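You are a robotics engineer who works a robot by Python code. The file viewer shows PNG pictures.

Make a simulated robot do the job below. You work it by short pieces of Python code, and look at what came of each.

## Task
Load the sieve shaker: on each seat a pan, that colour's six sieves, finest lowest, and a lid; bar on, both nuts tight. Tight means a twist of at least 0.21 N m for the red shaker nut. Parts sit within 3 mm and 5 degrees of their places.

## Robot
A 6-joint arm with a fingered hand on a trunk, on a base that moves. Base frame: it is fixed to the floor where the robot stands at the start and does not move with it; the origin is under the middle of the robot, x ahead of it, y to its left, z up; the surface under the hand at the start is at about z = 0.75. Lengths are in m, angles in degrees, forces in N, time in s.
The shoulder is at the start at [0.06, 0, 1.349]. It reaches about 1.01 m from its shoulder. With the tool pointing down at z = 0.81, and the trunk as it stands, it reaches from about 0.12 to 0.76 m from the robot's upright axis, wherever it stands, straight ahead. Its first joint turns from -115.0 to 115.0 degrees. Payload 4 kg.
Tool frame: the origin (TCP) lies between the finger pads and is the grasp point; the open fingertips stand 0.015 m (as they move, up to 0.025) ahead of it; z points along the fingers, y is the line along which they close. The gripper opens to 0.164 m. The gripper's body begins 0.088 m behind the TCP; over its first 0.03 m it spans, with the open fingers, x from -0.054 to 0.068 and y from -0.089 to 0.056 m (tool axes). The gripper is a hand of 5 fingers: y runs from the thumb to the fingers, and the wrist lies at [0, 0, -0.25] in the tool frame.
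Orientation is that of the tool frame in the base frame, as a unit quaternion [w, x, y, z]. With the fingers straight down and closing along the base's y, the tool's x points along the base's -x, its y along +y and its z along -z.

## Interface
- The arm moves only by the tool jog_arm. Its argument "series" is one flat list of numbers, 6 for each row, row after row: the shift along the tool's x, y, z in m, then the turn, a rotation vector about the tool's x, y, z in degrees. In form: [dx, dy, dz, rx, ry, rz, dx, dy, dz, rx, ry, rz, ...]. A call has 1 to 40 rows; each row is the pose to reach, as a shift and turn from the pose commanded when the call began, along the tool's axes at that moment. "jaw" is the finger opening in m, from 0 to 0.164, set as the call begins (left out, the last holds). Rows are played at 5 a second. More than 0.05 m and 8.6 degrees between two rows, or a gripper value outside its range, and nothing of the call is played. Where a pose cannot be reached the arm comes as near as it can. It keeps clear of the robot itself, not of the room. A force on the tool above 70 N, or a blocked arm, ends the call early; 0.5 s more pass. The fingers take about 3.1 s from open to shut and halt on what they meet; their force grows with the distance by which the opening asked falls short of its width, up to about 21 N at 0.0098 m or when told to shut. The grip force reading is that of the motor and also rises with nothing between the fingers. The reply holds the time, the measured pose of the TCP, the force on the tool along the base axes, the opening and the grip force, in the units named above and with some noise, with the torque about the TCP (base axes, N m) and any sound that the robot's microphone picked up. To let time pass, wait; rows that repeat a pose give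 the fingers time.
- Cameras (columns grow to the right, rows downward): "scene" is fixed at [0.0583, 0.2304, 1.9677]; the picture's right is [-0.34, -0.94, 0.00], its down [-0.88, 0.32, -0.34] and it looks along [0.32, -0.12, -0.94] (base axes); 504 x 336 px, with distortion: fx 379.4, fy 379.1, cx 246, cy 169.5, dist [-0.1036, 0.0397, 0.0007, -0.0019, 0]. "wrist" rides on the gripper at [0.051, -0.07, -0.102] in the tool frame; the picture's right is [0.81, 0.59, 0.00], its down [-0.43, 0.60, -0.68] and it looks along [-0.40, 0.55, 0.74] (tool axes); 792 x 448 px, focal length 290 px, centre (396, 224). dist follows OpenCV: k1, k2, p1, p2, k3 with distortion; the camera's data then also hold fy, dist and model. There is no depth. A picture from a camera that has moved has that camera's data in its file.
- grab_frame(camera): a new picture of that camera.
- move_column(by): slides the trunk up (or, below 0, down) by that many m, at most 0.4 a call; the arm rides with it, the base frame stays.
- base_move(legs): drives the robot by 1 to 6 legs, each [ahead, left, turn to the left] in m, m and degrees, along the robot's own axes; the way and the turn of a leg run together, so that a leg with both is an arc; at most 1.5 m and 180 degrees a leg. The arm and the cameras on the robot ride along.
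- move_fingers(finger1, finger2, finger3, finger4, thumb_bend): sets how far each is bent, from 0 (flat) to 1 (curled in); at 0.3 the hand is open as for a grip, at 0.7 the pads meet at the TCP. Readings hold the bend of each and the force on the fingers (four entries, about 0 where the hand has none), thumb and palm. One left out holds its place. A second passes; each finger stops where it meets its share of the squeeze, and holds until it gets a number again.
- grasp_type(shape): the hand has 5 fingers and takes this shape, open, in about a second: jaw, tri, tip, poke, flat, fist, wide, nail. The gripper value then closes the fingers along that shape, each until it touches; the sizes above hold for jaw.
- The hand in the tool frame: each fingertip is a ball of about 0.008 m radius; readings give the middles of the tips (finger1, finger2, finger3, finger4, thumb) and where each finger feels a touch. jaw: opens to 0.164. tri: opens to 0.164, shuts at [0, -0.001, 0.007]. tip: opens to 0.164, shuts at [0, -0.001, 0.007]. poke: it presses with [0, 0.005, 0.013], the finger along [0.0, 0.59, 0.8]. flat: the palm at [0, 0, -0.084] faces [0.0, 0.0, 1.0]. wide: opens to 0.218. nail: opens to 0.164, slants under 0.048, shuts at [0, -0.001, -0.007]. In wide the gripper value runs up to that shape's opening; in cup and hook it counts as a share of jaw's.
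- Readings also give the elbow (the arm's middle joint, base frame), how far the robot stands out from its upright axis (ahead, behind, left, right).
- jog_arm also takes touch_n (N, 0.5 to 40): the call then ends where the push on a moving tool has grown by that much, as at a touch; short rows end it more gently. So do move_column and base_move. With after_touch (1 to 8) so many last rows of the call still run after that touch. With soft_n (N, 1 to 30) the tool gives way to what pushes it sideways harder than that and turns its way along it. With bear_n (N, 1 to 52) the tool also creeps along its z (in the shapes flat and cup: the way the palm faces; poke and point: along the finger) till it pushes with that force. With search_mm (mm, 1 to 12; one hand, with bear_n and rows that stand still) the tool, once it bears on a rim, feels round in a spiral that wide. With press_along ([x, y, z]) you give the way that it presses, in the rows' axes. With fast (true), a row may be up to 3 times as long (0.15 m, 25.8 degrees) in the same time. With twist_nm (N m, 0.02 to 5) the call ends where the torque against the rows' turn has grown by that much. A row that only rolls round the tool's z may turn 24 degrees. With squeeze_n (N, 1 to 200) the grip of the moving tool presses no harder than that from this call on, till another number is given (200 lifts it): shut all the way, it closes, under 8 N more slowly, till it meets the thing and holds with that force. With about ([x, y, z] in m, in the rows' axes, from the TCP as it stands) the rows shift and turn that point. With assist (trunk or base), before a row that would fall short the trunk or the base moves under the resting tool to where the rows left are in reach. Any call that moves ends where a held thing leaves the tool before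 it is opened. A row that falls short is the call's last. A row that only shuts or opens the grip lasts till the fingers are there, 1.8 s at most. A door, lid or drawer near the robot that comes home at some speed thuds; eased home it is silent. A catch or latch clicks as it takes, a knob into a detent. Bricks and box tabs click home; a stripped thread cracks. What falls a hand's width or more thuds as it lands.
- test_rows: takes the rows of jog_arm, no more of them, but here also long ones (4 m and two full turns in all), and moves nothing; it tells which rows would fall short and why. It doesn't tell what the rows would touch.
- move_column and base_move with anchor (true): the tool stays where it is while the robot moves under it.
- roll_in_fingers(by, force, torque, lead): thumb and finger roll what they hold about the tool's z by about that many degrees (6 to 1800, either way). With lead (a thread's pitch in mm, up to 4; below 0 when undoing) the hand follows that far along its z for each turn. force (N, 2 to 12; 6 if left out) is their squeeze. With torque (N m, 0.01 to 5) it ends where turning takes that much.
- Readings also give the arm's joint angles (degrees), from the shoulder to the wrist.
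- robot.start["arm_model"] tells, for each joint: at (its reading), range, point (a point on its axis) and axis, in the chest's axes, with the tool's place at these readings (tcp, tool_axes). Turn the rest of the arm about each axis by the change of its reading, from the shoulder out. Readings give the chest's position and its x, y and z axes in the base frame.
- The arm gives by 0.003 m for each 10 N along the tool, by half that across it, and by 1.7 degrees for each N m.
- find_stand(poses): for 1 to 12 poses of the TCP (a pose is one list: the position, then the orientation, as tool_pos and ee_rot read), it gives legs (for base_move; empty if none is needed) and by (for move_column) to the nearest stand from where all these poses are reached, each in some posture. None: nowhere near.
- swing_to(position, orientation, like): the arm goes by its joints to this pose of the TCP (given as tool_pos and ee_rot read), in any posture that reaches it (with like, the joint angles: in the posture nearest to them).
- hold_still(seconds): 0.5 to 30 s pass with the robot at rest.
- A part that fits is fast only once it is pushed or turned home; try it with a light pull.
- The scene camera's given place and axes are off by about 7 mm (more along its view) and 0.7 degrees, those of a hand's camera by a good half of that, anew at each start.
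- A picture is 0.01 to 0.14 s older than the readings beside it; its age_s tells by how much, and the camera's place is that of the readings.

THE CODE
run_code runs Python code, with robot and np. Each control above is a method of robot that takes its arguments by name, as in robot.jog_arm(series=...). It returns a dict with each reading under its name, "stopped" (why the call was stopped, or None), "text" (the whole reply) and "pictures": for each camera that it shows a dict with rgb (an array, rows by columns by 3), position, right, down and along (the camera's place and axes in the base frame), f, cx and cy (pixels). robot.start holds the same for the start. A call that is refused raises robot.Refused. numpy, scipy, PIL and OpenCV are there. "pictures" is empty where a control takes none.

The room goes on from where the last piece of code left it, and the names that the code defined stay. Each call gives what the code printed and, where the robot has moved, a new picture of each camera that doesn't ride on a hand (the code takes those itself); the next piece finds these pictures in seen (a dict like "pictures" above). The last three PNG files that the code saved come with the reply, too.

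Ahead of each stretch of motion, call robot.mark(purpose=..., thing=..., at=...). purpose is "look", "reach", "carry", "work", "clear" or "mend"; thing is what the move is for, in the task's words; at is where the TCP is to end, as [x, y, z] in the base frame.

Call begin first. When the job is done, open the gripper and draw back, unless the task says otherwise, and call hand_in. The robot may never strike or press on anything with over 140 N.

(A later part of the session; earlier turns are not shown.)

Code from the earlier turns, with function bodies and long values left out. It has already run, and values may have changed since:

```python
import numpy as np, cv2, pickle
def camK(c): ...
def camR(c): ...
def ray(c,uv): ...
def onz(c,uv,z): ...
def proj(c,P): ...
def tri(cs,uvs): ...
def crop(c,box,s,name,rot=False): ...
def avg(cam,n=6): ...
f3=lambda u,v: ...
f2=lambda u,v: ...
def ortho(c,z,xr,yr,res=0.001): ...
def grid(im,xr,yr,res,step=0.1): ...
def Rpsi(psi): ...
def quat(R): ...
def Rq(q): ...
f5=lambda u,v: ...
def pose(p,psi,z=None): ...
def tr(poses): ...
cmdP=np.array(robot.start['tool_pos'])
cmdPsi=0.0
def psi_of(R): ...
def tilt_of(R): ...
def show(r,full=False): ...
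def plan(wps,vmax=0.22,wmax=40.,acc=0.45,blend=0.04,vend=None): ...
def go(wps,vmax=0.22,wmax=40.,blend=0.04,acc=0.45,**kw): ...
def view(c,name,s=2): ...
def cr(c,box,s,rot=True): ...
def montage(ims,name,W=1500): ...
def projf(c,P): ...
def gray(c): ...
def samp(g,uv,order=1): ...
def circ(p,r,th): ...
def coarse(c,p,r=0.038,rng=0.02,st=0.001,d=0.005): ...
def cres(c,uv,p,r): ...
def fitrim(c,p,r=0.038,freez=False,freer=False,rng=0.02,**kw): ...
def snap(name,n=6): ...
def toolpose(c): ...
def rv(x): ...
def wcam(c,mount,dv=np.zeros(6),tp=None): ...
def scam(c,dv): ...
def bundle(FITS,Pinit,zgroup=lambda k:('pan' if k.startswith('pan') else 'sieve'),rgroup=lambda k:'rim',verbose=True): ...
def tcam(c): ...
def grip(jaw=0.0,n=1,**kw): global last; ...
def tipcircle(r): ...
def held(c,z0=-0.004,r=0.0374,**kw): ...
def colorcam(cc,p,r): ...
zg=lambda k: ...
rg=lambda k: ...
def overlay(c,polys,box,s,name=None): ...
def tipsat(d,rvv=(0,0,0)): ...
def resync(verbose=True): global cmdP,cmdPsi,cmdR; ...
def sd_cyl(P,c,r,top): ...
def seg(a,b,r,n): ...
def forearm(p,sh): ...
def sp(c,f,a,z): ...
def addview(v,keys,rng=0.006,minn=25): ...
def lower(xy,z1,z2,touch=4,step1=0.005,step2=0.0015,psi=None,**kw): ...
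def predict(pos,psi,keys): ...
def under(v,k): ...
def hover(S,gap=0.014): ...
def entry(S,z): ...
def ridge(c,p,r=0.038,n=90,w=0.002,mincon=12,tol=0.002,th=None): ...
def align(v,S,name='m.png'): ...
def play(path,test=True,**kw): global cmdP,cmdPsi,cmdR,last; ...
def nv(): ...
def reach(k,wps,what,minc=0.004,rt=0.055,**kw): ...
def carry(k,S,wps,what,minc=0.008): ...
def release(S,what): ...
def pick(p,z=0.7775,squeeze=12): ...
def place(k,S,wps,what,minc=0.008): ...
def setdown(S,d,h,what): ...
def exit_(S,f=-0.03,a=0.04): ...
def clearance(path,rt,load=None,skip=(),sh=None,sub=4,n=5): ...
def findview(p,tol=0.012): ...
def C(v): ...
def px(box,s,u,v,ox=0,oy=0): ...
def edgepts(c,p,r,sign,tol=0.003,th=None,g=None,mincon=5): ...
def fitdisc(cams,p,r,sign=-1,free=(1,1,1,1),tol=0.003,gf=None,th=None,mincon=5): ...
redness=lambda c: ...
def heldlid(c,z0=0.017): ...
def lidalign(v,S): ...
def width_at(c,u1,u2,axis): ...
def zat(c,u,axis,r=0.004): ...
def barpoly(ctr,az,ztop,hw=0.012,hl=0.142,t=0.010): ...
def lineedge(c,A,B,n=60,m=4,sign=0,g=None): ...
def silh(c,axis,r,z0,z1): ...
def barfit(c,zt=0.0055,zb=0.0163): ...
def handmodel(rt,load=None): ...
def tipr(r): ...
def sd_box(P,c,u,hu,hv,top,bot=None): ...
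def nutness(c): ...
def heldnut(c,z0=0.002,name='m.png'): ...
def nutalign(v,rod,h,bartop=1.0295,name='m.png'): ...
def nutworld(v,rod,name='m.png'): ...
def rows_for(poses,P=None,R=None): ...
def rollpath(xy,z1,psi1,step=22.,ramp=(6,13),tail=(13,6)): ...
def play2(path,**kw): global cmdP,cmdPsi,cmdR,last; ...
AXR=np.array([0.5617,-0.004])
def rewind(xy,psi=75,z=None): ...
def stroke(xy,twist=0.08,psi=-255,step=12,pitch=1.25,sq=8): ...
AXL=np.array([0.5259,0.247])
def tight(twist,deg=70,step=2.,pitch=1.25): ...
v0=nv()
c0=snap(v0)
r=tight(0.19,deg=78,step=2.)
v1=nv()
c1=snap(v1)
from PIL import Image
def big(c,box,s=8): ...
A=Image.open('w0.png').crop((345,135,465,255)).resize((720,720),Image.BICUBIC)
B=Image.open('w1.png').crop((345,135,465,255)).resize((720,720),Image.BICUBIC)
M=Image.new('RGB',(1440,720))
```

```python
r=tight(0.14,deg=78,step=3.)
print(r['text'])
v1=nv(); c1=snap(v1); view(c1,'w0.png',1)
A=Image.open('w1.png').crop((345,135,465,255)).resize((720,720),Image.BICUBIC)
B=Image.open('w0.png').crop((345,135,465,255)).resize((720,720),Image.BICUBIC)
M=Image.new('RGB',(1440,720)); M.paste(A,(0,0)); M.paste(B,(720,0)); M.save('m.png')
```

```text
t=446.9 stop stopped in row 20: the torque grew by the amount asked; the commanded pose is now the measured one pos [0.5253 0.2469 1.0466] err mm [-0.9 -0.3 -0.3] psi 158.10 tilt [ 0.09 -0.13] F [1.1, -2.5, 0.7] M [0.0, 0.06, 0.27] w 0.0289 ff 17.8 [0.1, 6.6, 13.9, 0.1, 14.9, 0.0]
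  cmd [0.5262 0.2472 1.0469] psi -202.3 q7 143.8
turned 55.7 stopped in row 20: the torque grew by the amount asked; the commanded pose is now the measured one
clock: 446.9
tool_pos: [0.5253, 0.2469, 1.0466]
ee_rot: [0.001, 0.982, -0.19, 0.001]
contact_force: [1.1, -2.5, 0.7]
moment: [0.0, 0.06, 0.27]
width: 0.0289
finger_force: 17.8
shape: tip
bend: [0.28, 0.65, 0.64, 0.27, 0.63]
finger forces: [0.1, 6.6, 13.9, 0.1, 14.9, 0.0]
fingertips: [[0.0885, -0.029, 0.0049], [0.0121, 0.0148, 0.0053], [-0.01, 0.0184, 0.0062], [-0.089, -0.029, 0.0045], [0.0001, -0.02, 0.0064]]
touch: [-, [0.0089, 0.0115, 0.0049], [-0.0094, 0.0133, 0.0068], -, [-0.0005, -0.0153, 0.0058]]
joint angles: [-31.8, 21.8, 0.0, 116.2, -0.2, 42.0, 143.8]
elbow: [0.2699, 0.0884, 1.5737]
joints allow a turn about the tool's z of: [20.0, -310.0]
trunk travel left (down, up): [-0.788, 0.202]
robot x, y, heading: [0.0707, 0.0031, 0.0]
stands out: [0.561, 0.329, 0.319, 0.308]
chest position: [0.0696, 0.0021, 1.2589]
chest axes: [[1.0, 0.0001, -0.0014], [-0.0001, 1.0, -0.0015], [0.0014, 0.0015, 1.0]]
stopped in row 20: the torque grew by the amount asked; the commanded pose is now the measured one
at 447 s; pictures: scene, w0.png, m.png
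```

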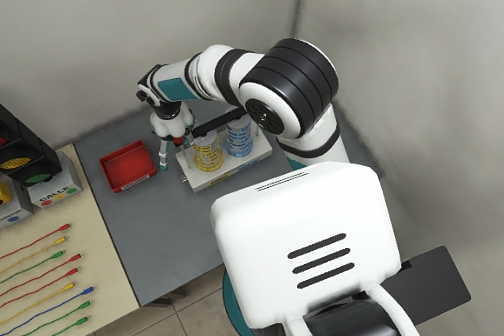

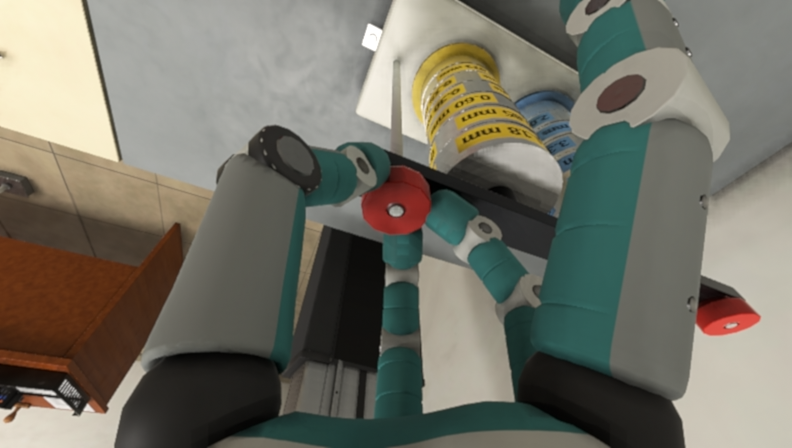

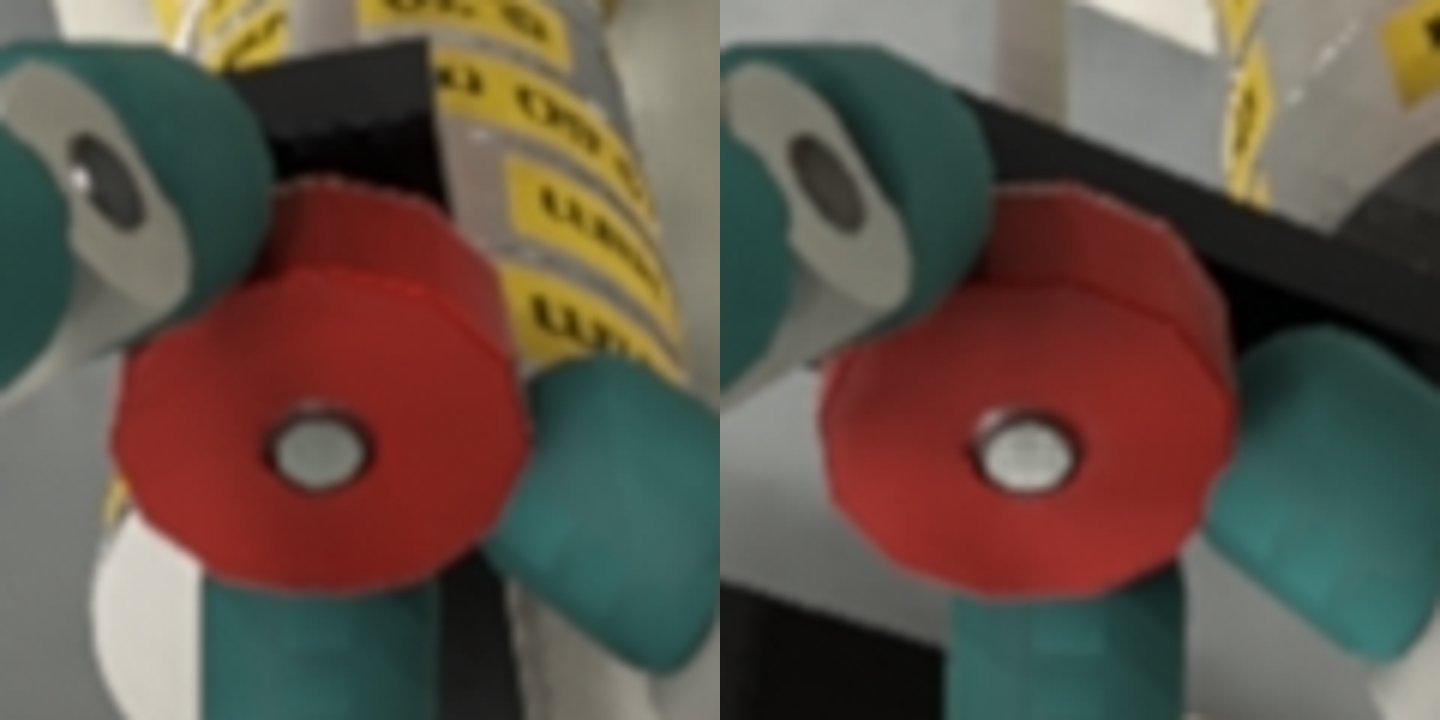

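```python
g=robot.grab_frame(camera='wrist'); print([k for k in g.keys()]); print(g['text'][:400])
Ms=[]
for i in range(12):
    g=robot.grab_frame(camera='wrist')
    if 'moment' in g: Ms.append(g['moment'])
print(np.array(Ms)[:,2] if Ms else None)
```

```text
['stopped', 'text', 'taken', 'pictures']
taken
None
at 447 s; pictures: none, as the robot has not moved
```

```python
Ms=[]
for i in range(3):
    r=robot.hold_still(seconds=0.5); last=r; Ms.append(r['moment'])
print(r['text']); print(Ms)
```

```text
clock: 448.4
tool_pos: [0.5253, 0.2469, 1.0467]
ee_rot: [0.001, 0.982, -0.19, 0.001]
contact_force: [1.8, -2.1, -0.8]
mean force: [2.11, -1.83, 0.62]
moment: [-0.03, 0.01, 0.29]
width: 0.0283
finger_force: 17.7
shape: tip
bend: [0.28, 0.65, 0.64, 0.27, 0.63]
finger forces: [0.0, 6.4, 14.2, 0.0, 14.8, 0.0]
fingertips: [[0.0885, -0.029, 0.0049], [0.0119, 0.0161, 0.0051], [-0.01, 0.0184, 0.0062], [-0.089, -0.029, 0.0045], [0.0001, -0.02, 0.0064]]
touch: [-, [0.0082, 0.0112, 0.0054], [-0.0091, 0.0134, 0.0065], -, [-0.0013, -0.0152, 0.0056]]
joint angles: [-31.8, 21.8, 0.0, 116.2, -0.2, 42.0, 143.8]
elbow: [0.2699, 0.0884, 1.5737]
trunk travel left (down, up): [-0.788, 0.202]
robot x, y, heading: [0.0708, 0.0031, 0.0]
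stands out: [0.562, 0.329, 0.319, 0.308]
chest position: [0.0696, 0.0021, 1.2589]
chest axes: [[1.0, 0.0001, -0.0013], [-0.0001, 1.0, -0.0015], [0.0013, 0.0015, 1.0]]
[[0.01, -0.01, 0.35], [-0.04, -0.02, 0.34], [-0.03, 0.01, 0.29]]
at 448 s; pictures: scene
```

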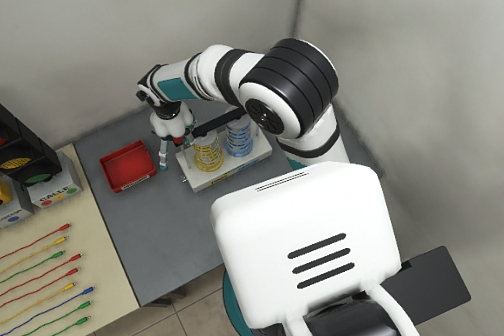

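```python
resync(True)
wps=[(AXL[0],AXL[1],1.088,cmdPsi+38,0.02),(AXR[0],AXR[1],1.088,42,0.02),(AXR[0],AXR[1],1.0485,75)]
try:
    path=plan(wps,vmax=0.12,wmax=42)
    print(len(path))
    for p,b in path: print(np.round(p,4),round(b,1))
except Exception as e: print(repr(e))
```

```text
resync d mm [ 0.    0.02 -0.01] dpsi 0.01 tilt [ 0.1  -0.04] rms 0.27
35
[0.5262 0.2472 1.0507] -198.8
[0.5261 0.2472 1.0594] -190.8
[0.5261 0.2471 1.0684] -182.4
[0.5262 0.2459 1.0764] -174.1
[0.5266 0.2426 1.0824] -165.8
[0.5274 0.2369 1.0864] -157.5
[0.5285 0.2286 1.088 ] -149.2
[0.53   0.2185 1.088 ] -140.9
[0.5314 0.2083 1.088 ] -132.6
[0.5329 0.1982 1.088 ] -124.2
[0.5343 0.1881 1.088 ] -115.9
[0.5357 0.178  1.088 ] -107.6
[0.5372 0.1679 1.088 ] -99.3
[0.5386 0.1578 1.088 ] -91.0
[0.5401 0.1477 1.088 ] -82.7
[0.5415 0.1375 1.088 ] -74.3
[0.543  0.1274 1.088 ] -66.0
[0.5444 0.1173 1.088 ] -57.7
[0.5458 0.1072 1.088 ] -49.4
[0.5473 0.0971 1.088 ] -41.1
[0.5487 0.087  1.088 ] -32.8
[0.5502 0.0768 1.088 ] -24.5
[0.5516 0.0667 1.088 ] -16.1
[0.5531 0.0566 1.088 ] -7.8
[0.5545 0.0465 1.088 ] 0.5
[0.5559 0.0364 1.088 ] 8.8
[0.5574 0.0263 1.088 ] 17.1
[0.5588 0.0161 1.088 ] 25.4
[0.5601 0.0073 1.0868] 33.8
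[0.561 0.001 1.083] 42.1
[ 0.5615 -0.0028  1.0767] 50.4
[ 0.5617 -0.004   1.068 ] 58.7
[ 0.5617 -0.004   1.0581] 67.0
[ 0.5617 -0.004   1.0511] 72.8
[ 0.5617 -0.004   1.0485] 75.0
at 448 s; pictures: scene
```

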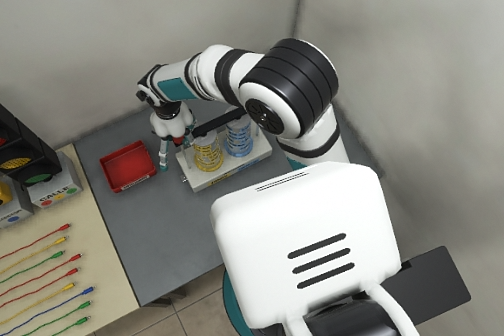

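```python
robot.mark(purpose="clear",thing="the red shaker nut on the left rod",at=[0.526,0.247,1.047])
r=grip(0.046); resync(False)
robot.mark(purpose="reach",thing="the red shaker nut on the right rod",at=[AXR[0],AXR[1],1.0485])
wps=[(AXL[0],AXL[1],1.088,cmdPsi+38,0.02),(AXR[0],AXR[1],1.088,42,0.02),(AXR[0],AXR[1],1.0485,75)]
path=plan(wps,vmax=0.12,wmax=42)
r=play2(path)
v=nv(); c=snap(v); view(c,'w.png',1); nutworld(v,np.r_[AXR,0])
```

```text
t=450.1 stop None pos [0.5259 0.2473 1.0465] err mm [-0.3  0.1 -0.4] psi 157.63 tilt [ 0.09 -0.13] F [0.9, 0.5, -0.2] M [0.03, -0.04, -0.01] w 0.0461 ff 0.1 [0.1, 0.1, 0.0, 0.0, 0.1, 0.1]
t=457.5 stop None pos [ 0.5615 -0.0044  1.0476] err mm [-0.2 -0.4 -0.9] psi 75.14 tilt [-0.16  0.02] F [-0.6, -0.4, 0.1] M [0.0, -0.02, 0.01] w 0.0461 ff 0.0 [0.0, 0.0, 0.0, 0.0, 0.0, 0.0]
  cmd [ 0.5617 -0.004   1.0485] psi 75.0 q7 -165.6
nut top by axis [ 0.5615 -0.0042  1.0476] by size [ 0.5615 -0.0039  1.0472] tool [ 0.5617 -0.0034  1.0481]
at 457 s; pictures: scene, w.png, m.png
```

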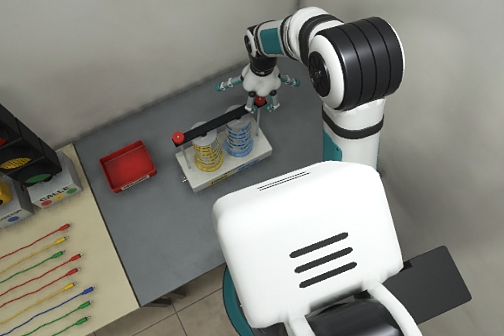

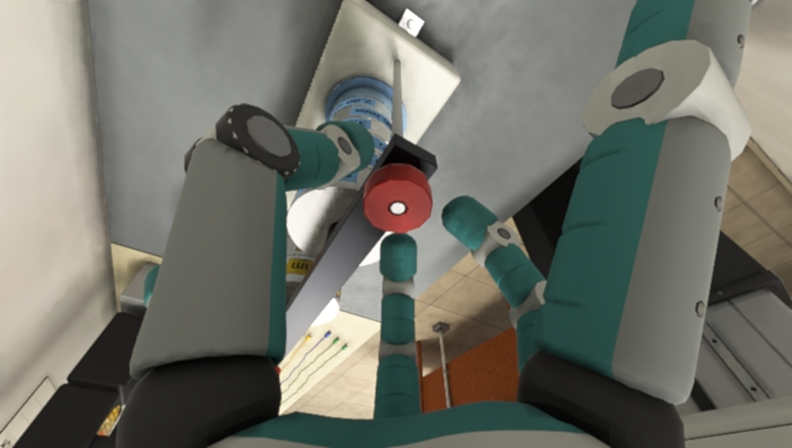

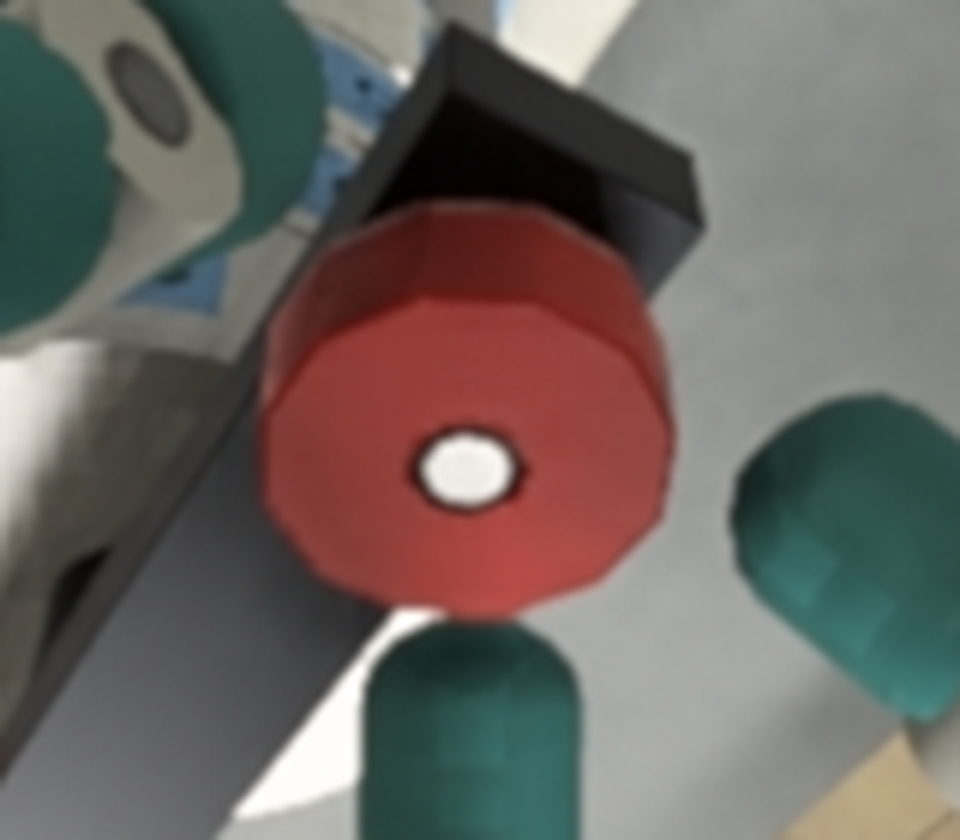

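```python
robot.mark(purpose="work",thing="tighten the red shaker nut on the right rod",at=[AXR[0],AXR[1],1.0475])
r=grip(0.0,n=2,squeeze_n=18); resync(False)
v0=nv(); c0=snap(v0); view(c0,'w0.png',1)
inc=np.r_[4,8,np.full(9,10.),8,np.full(28,6.)]
s=np.cumsum(inc); p0=cmdPsi
path=[(np.r_[cmdP[:2],cmdP[2]-1.25e-3*a/360],cmdPsi-a) for a in s]
r=play2(path,twist_nm=0.26); print('turned %.1f'%(p0-cmdPsi),r['stopped']); print(r['text'])
v1=nv(); c1=snap(v1); view(c1,'w1.png',1)
A=Image.open('w0.png').crop((345,135,465,255)).resize((720,720),Image.BICUBIC)
B=Image.open('w1.png').crop((345,135,465,255)).resize((720,720),Image.BICUBIC)
M=Image.new('RGB',(1440,720)); M.paste(A,(0,0)); M.paste(B,(720,0)); M.save('m.png')
```

```text
t=459.0 stop None pos [ 0.561  -0.0026  1.0489] err mm [-0.7  1.4  0.4] psi 75.05 tilt [-0.09 -0.07] F [-0.9, -0.8, 0.6] M [0.0, 0.01, -0.02] w 0.0273 ff 15.6 [0.0, 3.6, 3.4, 0.0, 4.9, 0.0]
t=466.4 stop stopped in row 23: the torque grew by the amount asked; the commanded pose is now the measured one pos [ 0.5615 -0.0041  1.0482] err mm [-0.5  0.   0.8] psi -88.22 tilt [-0.16 -0.16] F [1.3, 1.4, -0.2] M [0.03, -0.02, 0.31] w 0.0262 ff 17.7 [0.0, 13.4, 10.4, 0.1, 15.9, 0.0]
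  cmd [ 0.562  -0.0041  1.0474] psi -88.8 q7 -2.2
turned 163.8 stopped in row 23: the torque grew by the amount asked; the commanded pose is now the measured one
clock: 466.4
tool_pos: [0.5615, -0.0041, 1.0482]
ee_rot: [0.0, 0.696, 0.718, -0.002]
contact_force: [1.3, 1.4, -0.2]
moment: [0.03, -0.02, 0.31]
width: 0.0262
finger_force: 17.7
shape: tip
bend: [0.2, 0.64, 0.64, 0.25, 0.63]
finger forces: [0.0, 13.4, 10.4, 0.1, 15.9, 0.0]
fingertips: [[0.0945, -0.031, 0.0032], [0.0129, 0.0156, 0.007], [-0.0113, 0.016, 0.006], [-0.0911, -0.0306, 0.0049], [0.0, -0.0199, 0.0062]]
touch: [-, [0.0089, 0.0125, 0.007], [-0.0077, 0.013, 0.0057], -, [0.0012, -0.0152, 0.0062]]
joint angles: [0.6, 17.6, 0.0, 122.5, -0.2, 39.9, -2.2]
elbow: [0.2719, -0.0032, 1.5843]
joints allow a turn about the tool's z of: [170.0, -170.0]
trunk travel left (down, up): [-0.788, 0.202]
robot x, y, heading: [0.0708, 0.0031, 0.0]
stands out: [0.553, 0.329, 0.308, 0.308]
chest position: [0.0702, 0.0009, 1.2593]
chest axes: [[1.0, 0.0, -0.0014], [0.0, 1.0, -0.0009], [0.0014, 0.0009, 1.0]]
stopped in row 23: the torque grew by the amount asked; the commanded pose is now the measured one
at 466 s; pictures: scene, w0.png, w1.png, m.png
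```

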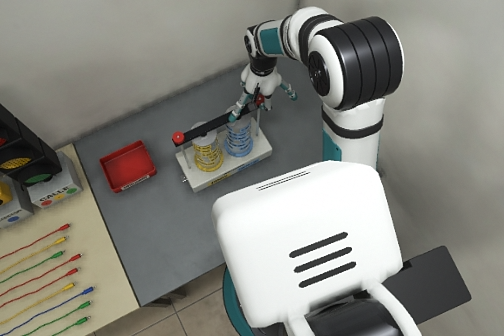

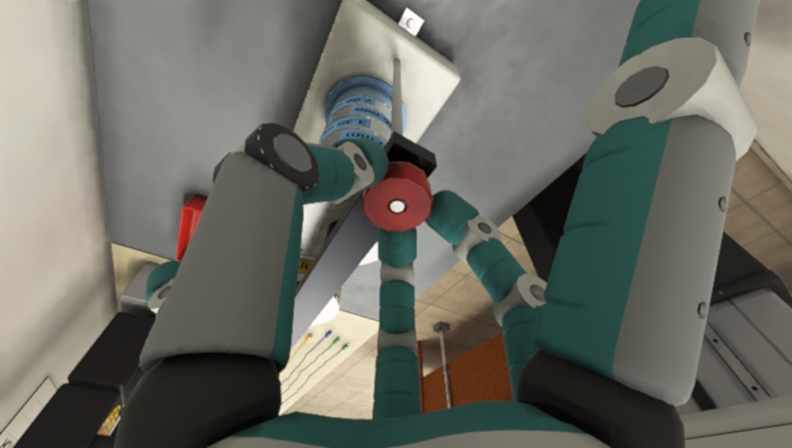

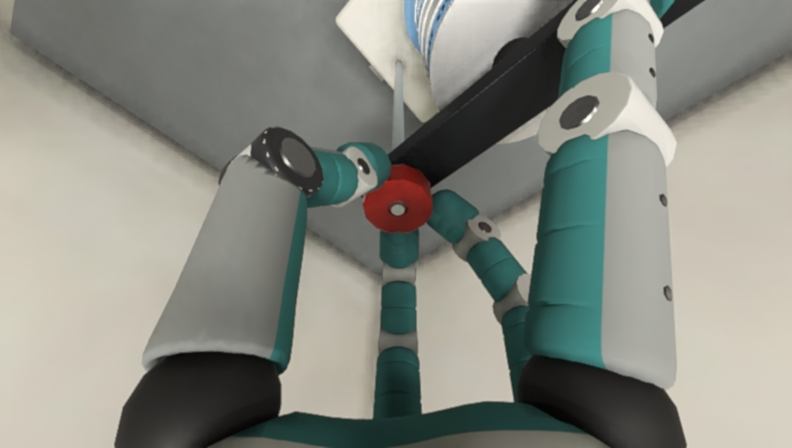

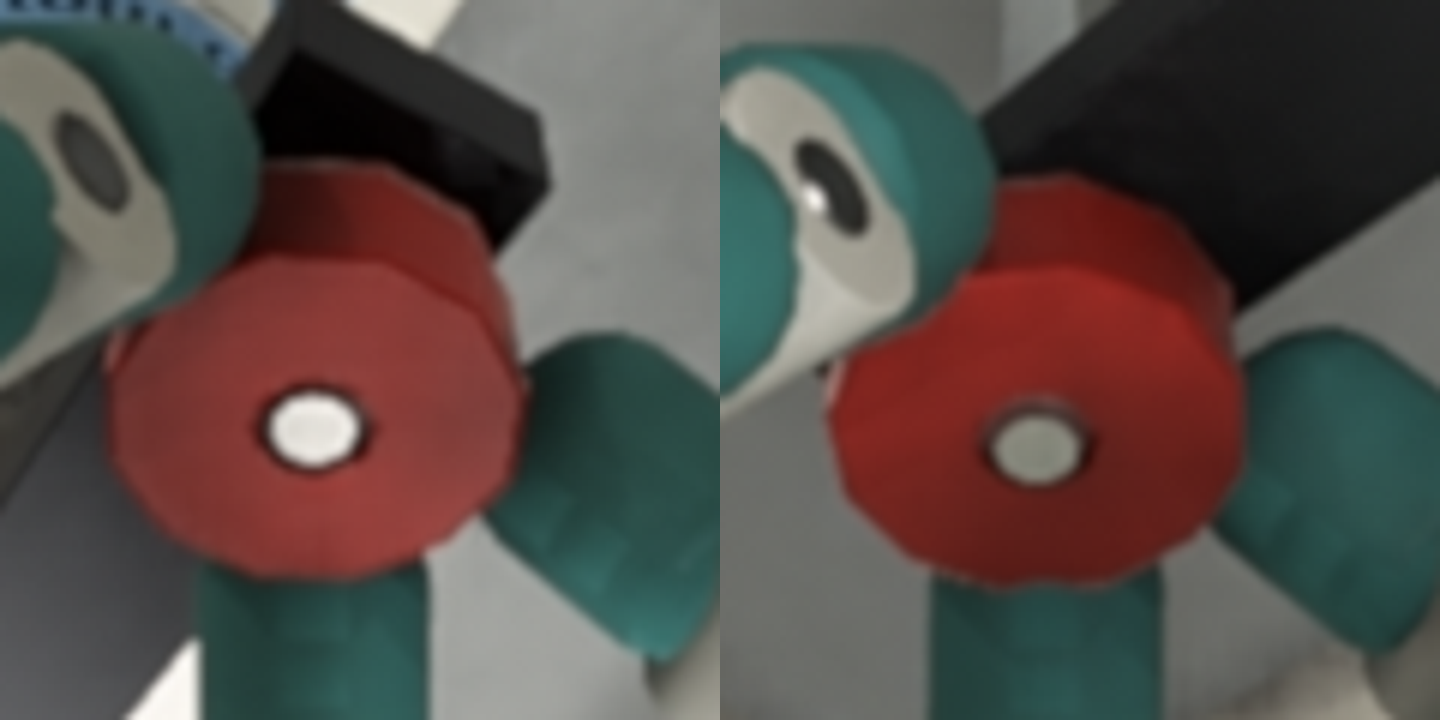

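```python
Ms=[]
for i in range(3):
    r=robot.hold_still(seconds=0.5); last=r; Ms.append(r['moment'])
print(r['text']); print(Ms)
```

```text
clock: 467.9
tool_pos: [0.5614, -0.004, 1.0482]
ee_rot: [0.0, 0.696, 0.718, -0.002]
contact_force: [1.7, 0.1, 0.0]
mean force: [1.25, 0.39, -0.2]
moment: [0.02, -0.03, 0.32]
width: 0.0262
finger_force: 17.9
shape: tip
bend: [0.2, 0.64, 0.64, 0.25, 0.63]
finger forces: [0.0, 13.4, 10.6, 0.0, 15.7, 0.0]
fingertips: [[0.0945, -0.031, 0.0032], [0.012, 0.0158, 0.0081], [-0.0113, 0.016, 0.006], [-0.0911, -0.0306, 0.0049], [0.0, -0.0199, 0.0062]]
touch: [-, [0.0073, 0.0136, 0.0068], [-0.0077, 0.0131, 0.0065], -, [0.0011, -0.0148, 0.006]]
joint angles: [0.6, 17.6, 0.0, 122.5, -0.2, 39.9, -2.2]
elbow: [0.2719, -0.0032, 1.5843]
trunk travel left (down, up): [-0.788, 0.202]
robot x, y, heading: [0.0707, 0.0031, 0.0]
stands out: [0.553, 0.329, 0.308, 0.308]
chest position: [0.0702, 0.0008, 1.2593]
chest axes: [[1.0, 0.0001, -0.0014], [-0.0001, 1.0, -0.0009], [0.0014, 0.0009, 1.0]]
[[-0.01, -0.06, 0.28], [0.04, 0.01, 0.28], [0.02, -0.03, 0.32]]
at 468 s; pictures: scene
```

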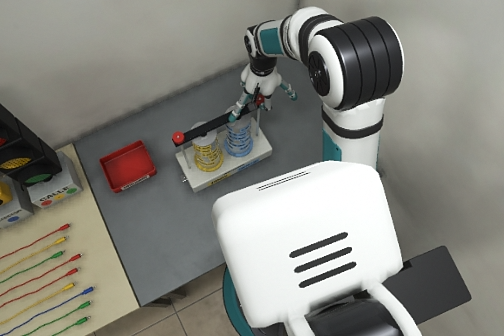

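```python
robot.mark(purpose="clear",thing="the red shaker nut on the right rod",at=[0.37,0.09,1.13])
r=grip(0.046); resync(False)
wps=[(AXR[0],AXR[1],1.115,cmdPsi+6,0.03),(0.37,0.09,1.13,-58)]
path=plan(wps,vmax=0.18,wmax=40)
for p,b in path: print(np.round(p,3),round(b,1))
k=next(i for i,(p,b) in enumerate(path) if p[2]>1.10)+1
r=play2(path[:k])
r=play2(plan([(0.37,0.09,1.13,-58)],vmax=0.18,wmax=40),jaw=0.14)
v=nv(); c=snap(v); view(c,'w.png',2)
```

```text
t=469.6 stop None pos [ 0.5613 -0.0042  1.0482] err mm [-0.7 -0.1  0.8] psi -88.87 tilt [-0.24 -0.08] F [0.0, -0.7, -0.2] M [-0.01, 0.02, -0.01] w 0.0462 ff 0.1 [0.0, 0.0, 0.0, 0.0, 0.1, 0.0]
[ 0.562 -0.004  1.056] -88.1
[ 0.562 -0.004  1.079] -86.0
[0.554 0.    1.11 ] -82.3
[0.525 0.014 1.118] -78.1
[0.496 0.028 1.12 ] -74.3
[0.466 0.043 1.122] -70.4
[0.436 0.057 1.125] -66.6
[0.408 0.071 1.127] -62.9
[0.387 0.082 1.129] -60.2
[0.375 0.088 1.13 ] -58.6
[0.37 0.09 1.13] -58.0
t=470.7 stop None pos [ 0.5545 -0.0015  1.1093] err mm [ 1.  -1.5 -0.2] psi -82.13 tilt [ 0.09 -0.08] F [0.9, -0.1, 0.4] M [-0.01, 0.01, 0.01] w 0.0462 ff 0.1 [0.1, 0.0, 0.1, 0.1, 0.1, 0.0]
  cmd [0.5535 0.     1.1095] psi -82.3 q7 -8.2
Traceback (most recent call last):
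  File "code119", line 8, in <module>
    r=play2(plan([(0.37,0.09,1.13,-58)],vmax=0.18,wmax=40),jaw=0.14)
  File "code96", line 21, in play2
    if not t.startswith('every row'): raise RuntimeError(t)
                                      ^^^^^^^^^^^^^^^^^^^^^
RuntimeError: would fall short: row 8, 9 (row 8: joint 2, 3 at its end (1 is at the shoulder); short by 0.013 m and 1.0 degrees; no clear posture reaches the last pose from here; it does with the base -0.071 m ahead and 0.071 to the left; it does with the tool turned by [-8.0, 13.0, 0.0] degrees about the base axes; with assist the robot looks for a place from which the rows are in reach)
fingertips at the last pose, as now bent (base frame): [[0.28, 0.167, 1.141], [0.382, 0.118, 1.123], [0.401, 0.088, 1.124], [0.399, -0.025, 1.141], [0.344, 0.073, 1.124]]
at 471 s; pictures: scene
```

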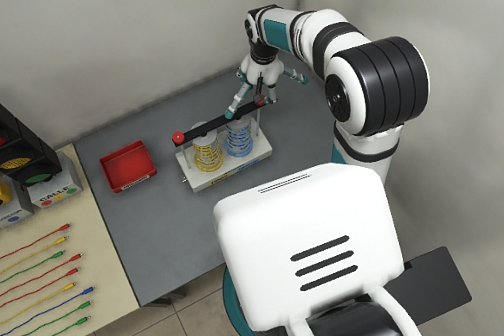

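```python
tgt=(0.405,0.06,1.13,-58)
robot.mark(purpose="clear",thing="the sieve shaker",at=list(tgt[:3]))
r=play2(plan([tgt],vmax=0.18,wmax=40),jaw=0.14)
v=nv(); c=snap(v); view(c,'w.png',2)
```

```text
t=473.5 stop None pos [0.407  0.0612 1.1311] err mm [2.  1.3 1. ] psi -58.15 tilt [-0.31 -0.09] F [-0.2, 0.2, 0.2] M [0.01, 0.01, -0.02] w 0.14 ff 0.1 [0.1, 0.0, 0.1, 0.1, 0.0, 0.1]
  cmd [0.405  0.0599 1.1301] psi -58.0 q7 -19.8
at 473 s; pictures: scene, w.png
```

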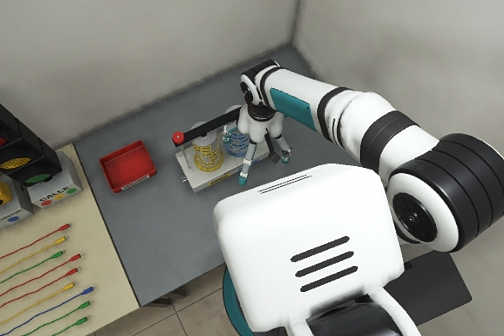

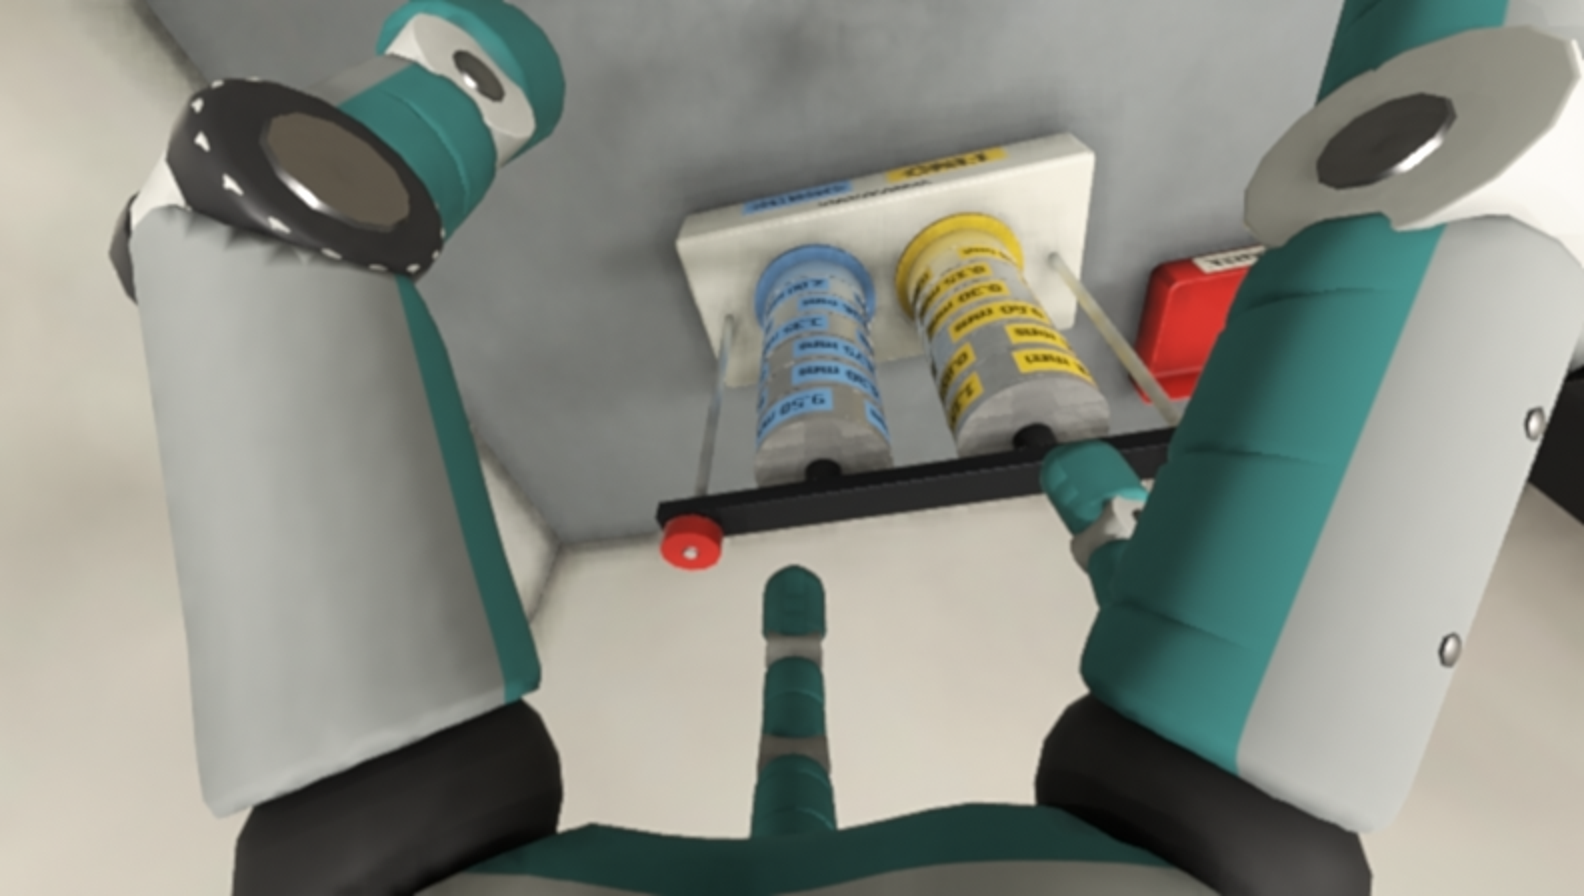

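```python
fr=[robot.grab_frame(camera='wrist')['pictures']['wrist']['rgb'].astype(float) for i in range(8)]
a=np.mean(fr,0).astype(np.uint8)
Image.fromarray(a).crop((315,55,605,295)).rotate(180).resize((1450,1200),Image.LANCZOS).save('f1.png')
fr=[robot.grab_frame(camera='scene')['pictures']['scene']['rgb'].astype(float) for i in range(8)]
a=np.mean(fr,0).astype(np.uint8)
Image.fromarray(a).crop((90,70,310,210)).resize((1320,840),Image.LANCZOS).save('f2.png')
Image.fromarray(robot.start['pictures']['scene']['rgb']).resize((1008,672),Image.LANCZOS).save('f3.png')
```

```text
at 473 s; pictures: f1.png, f2.png, f3.png
```

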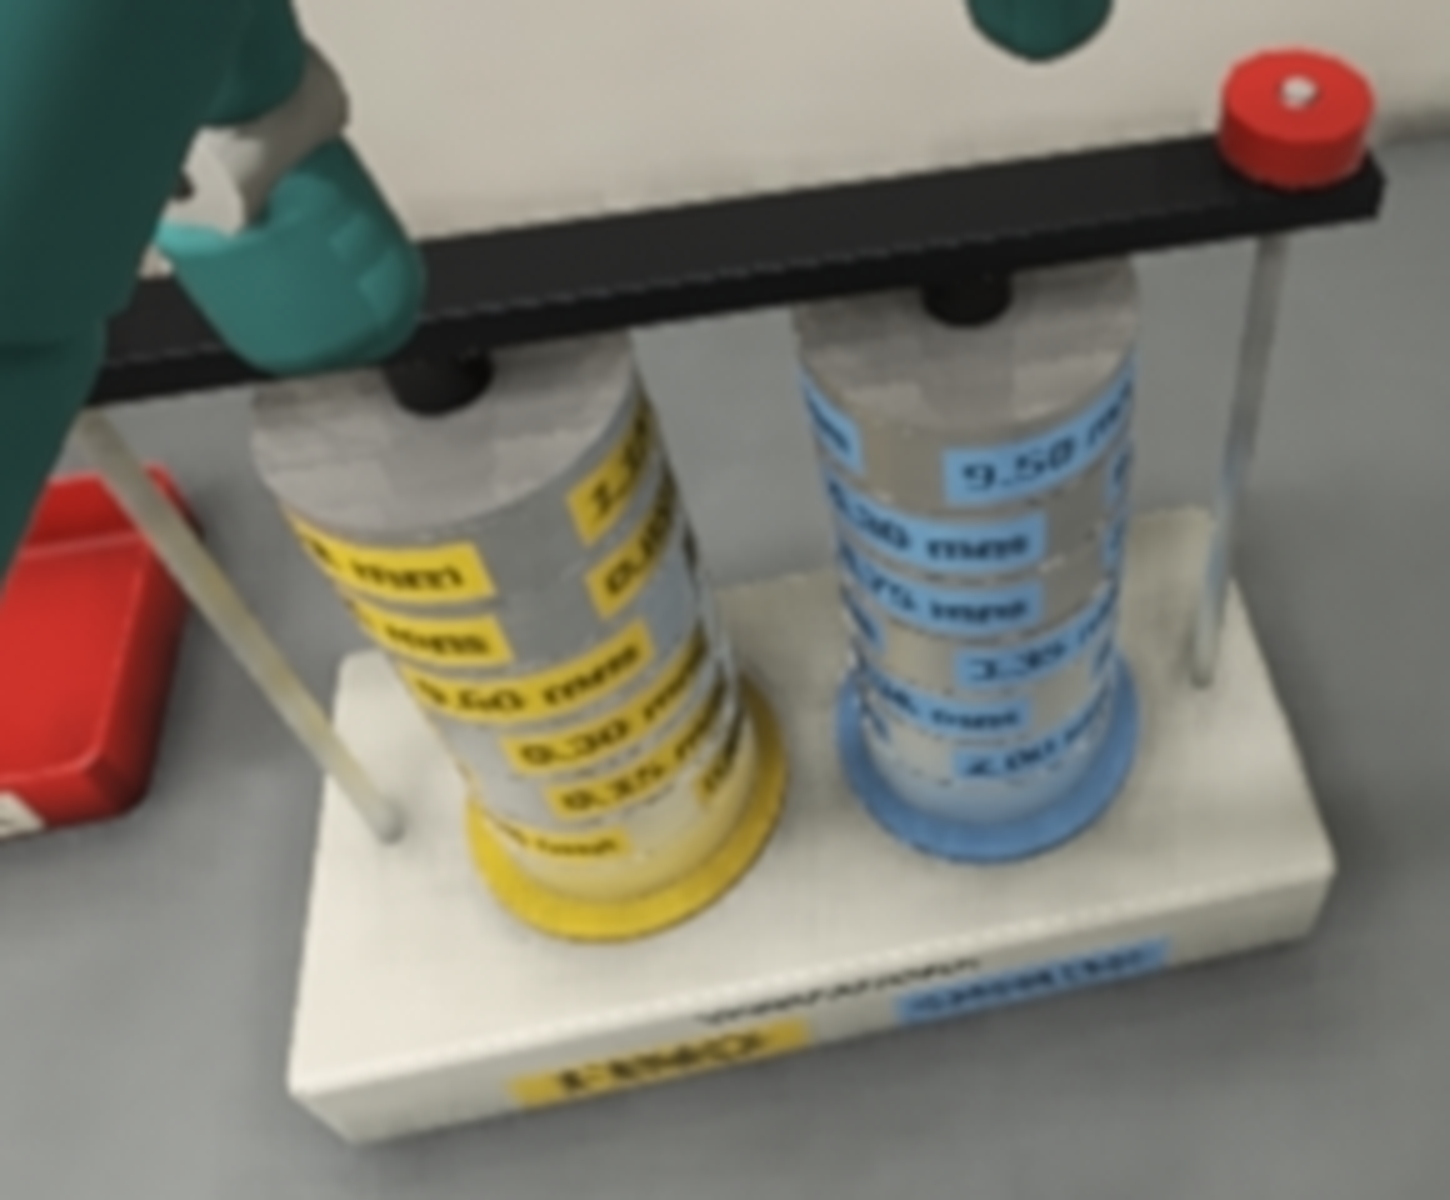

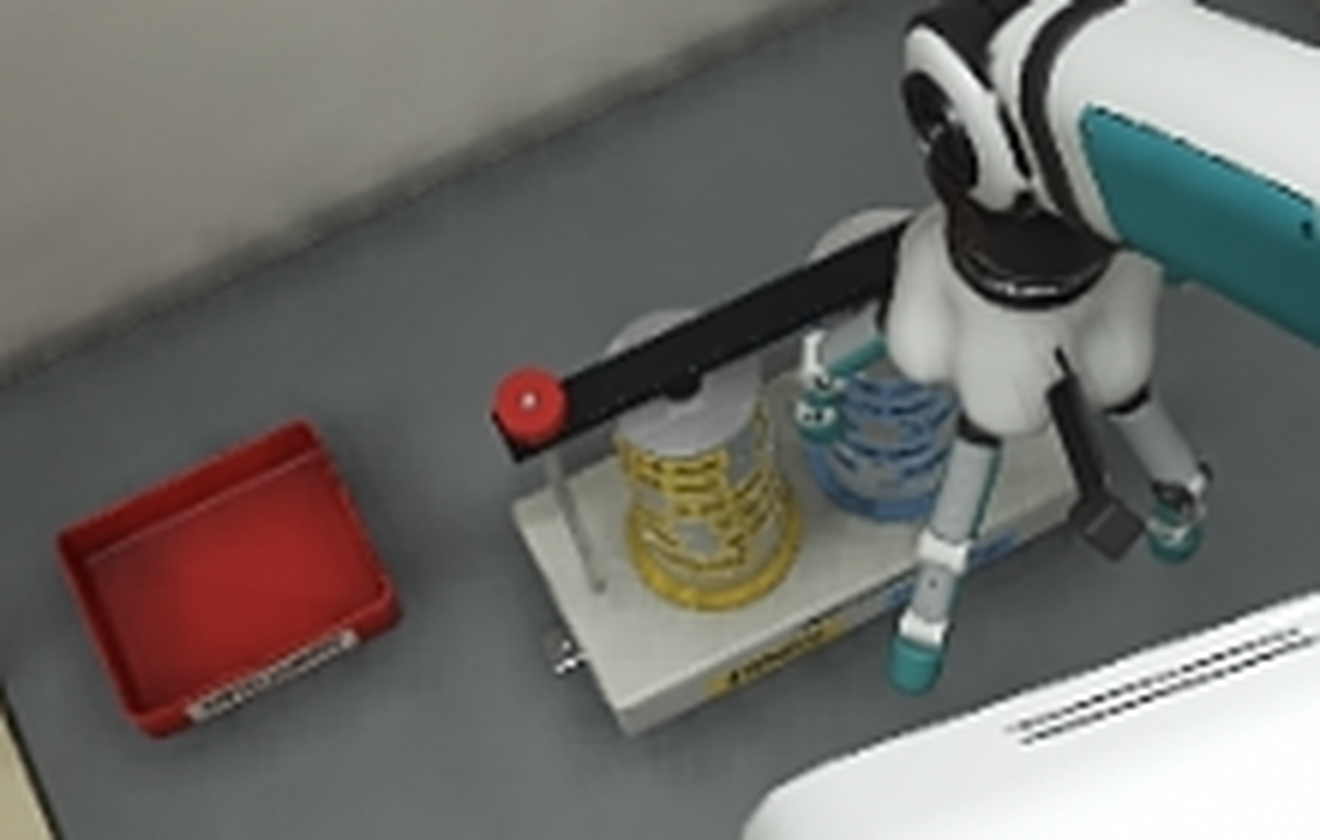

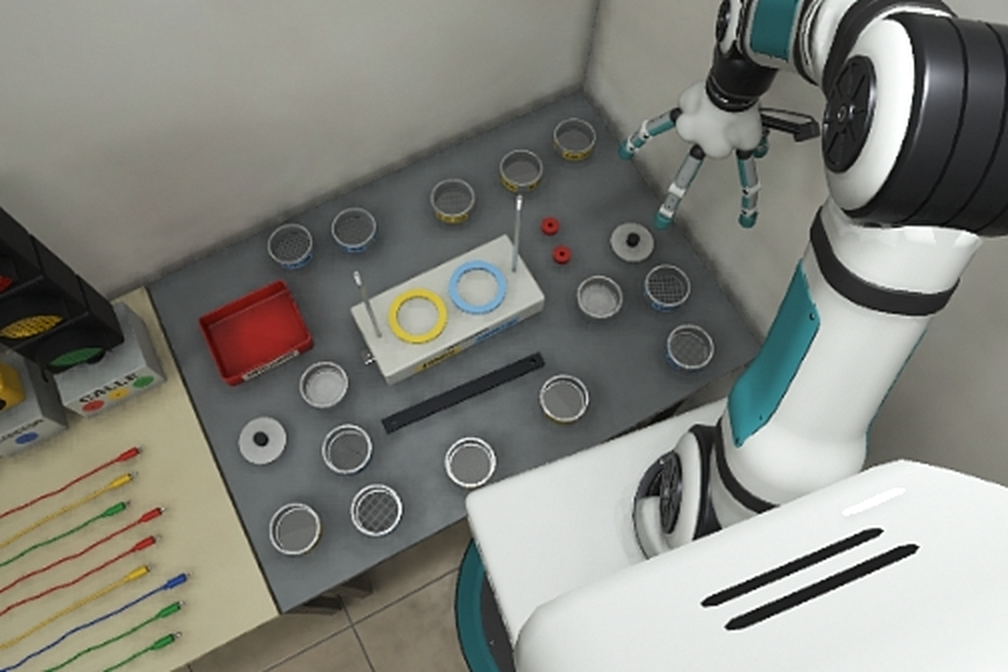

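Request:
hand_in()

```text
Handed in.
```

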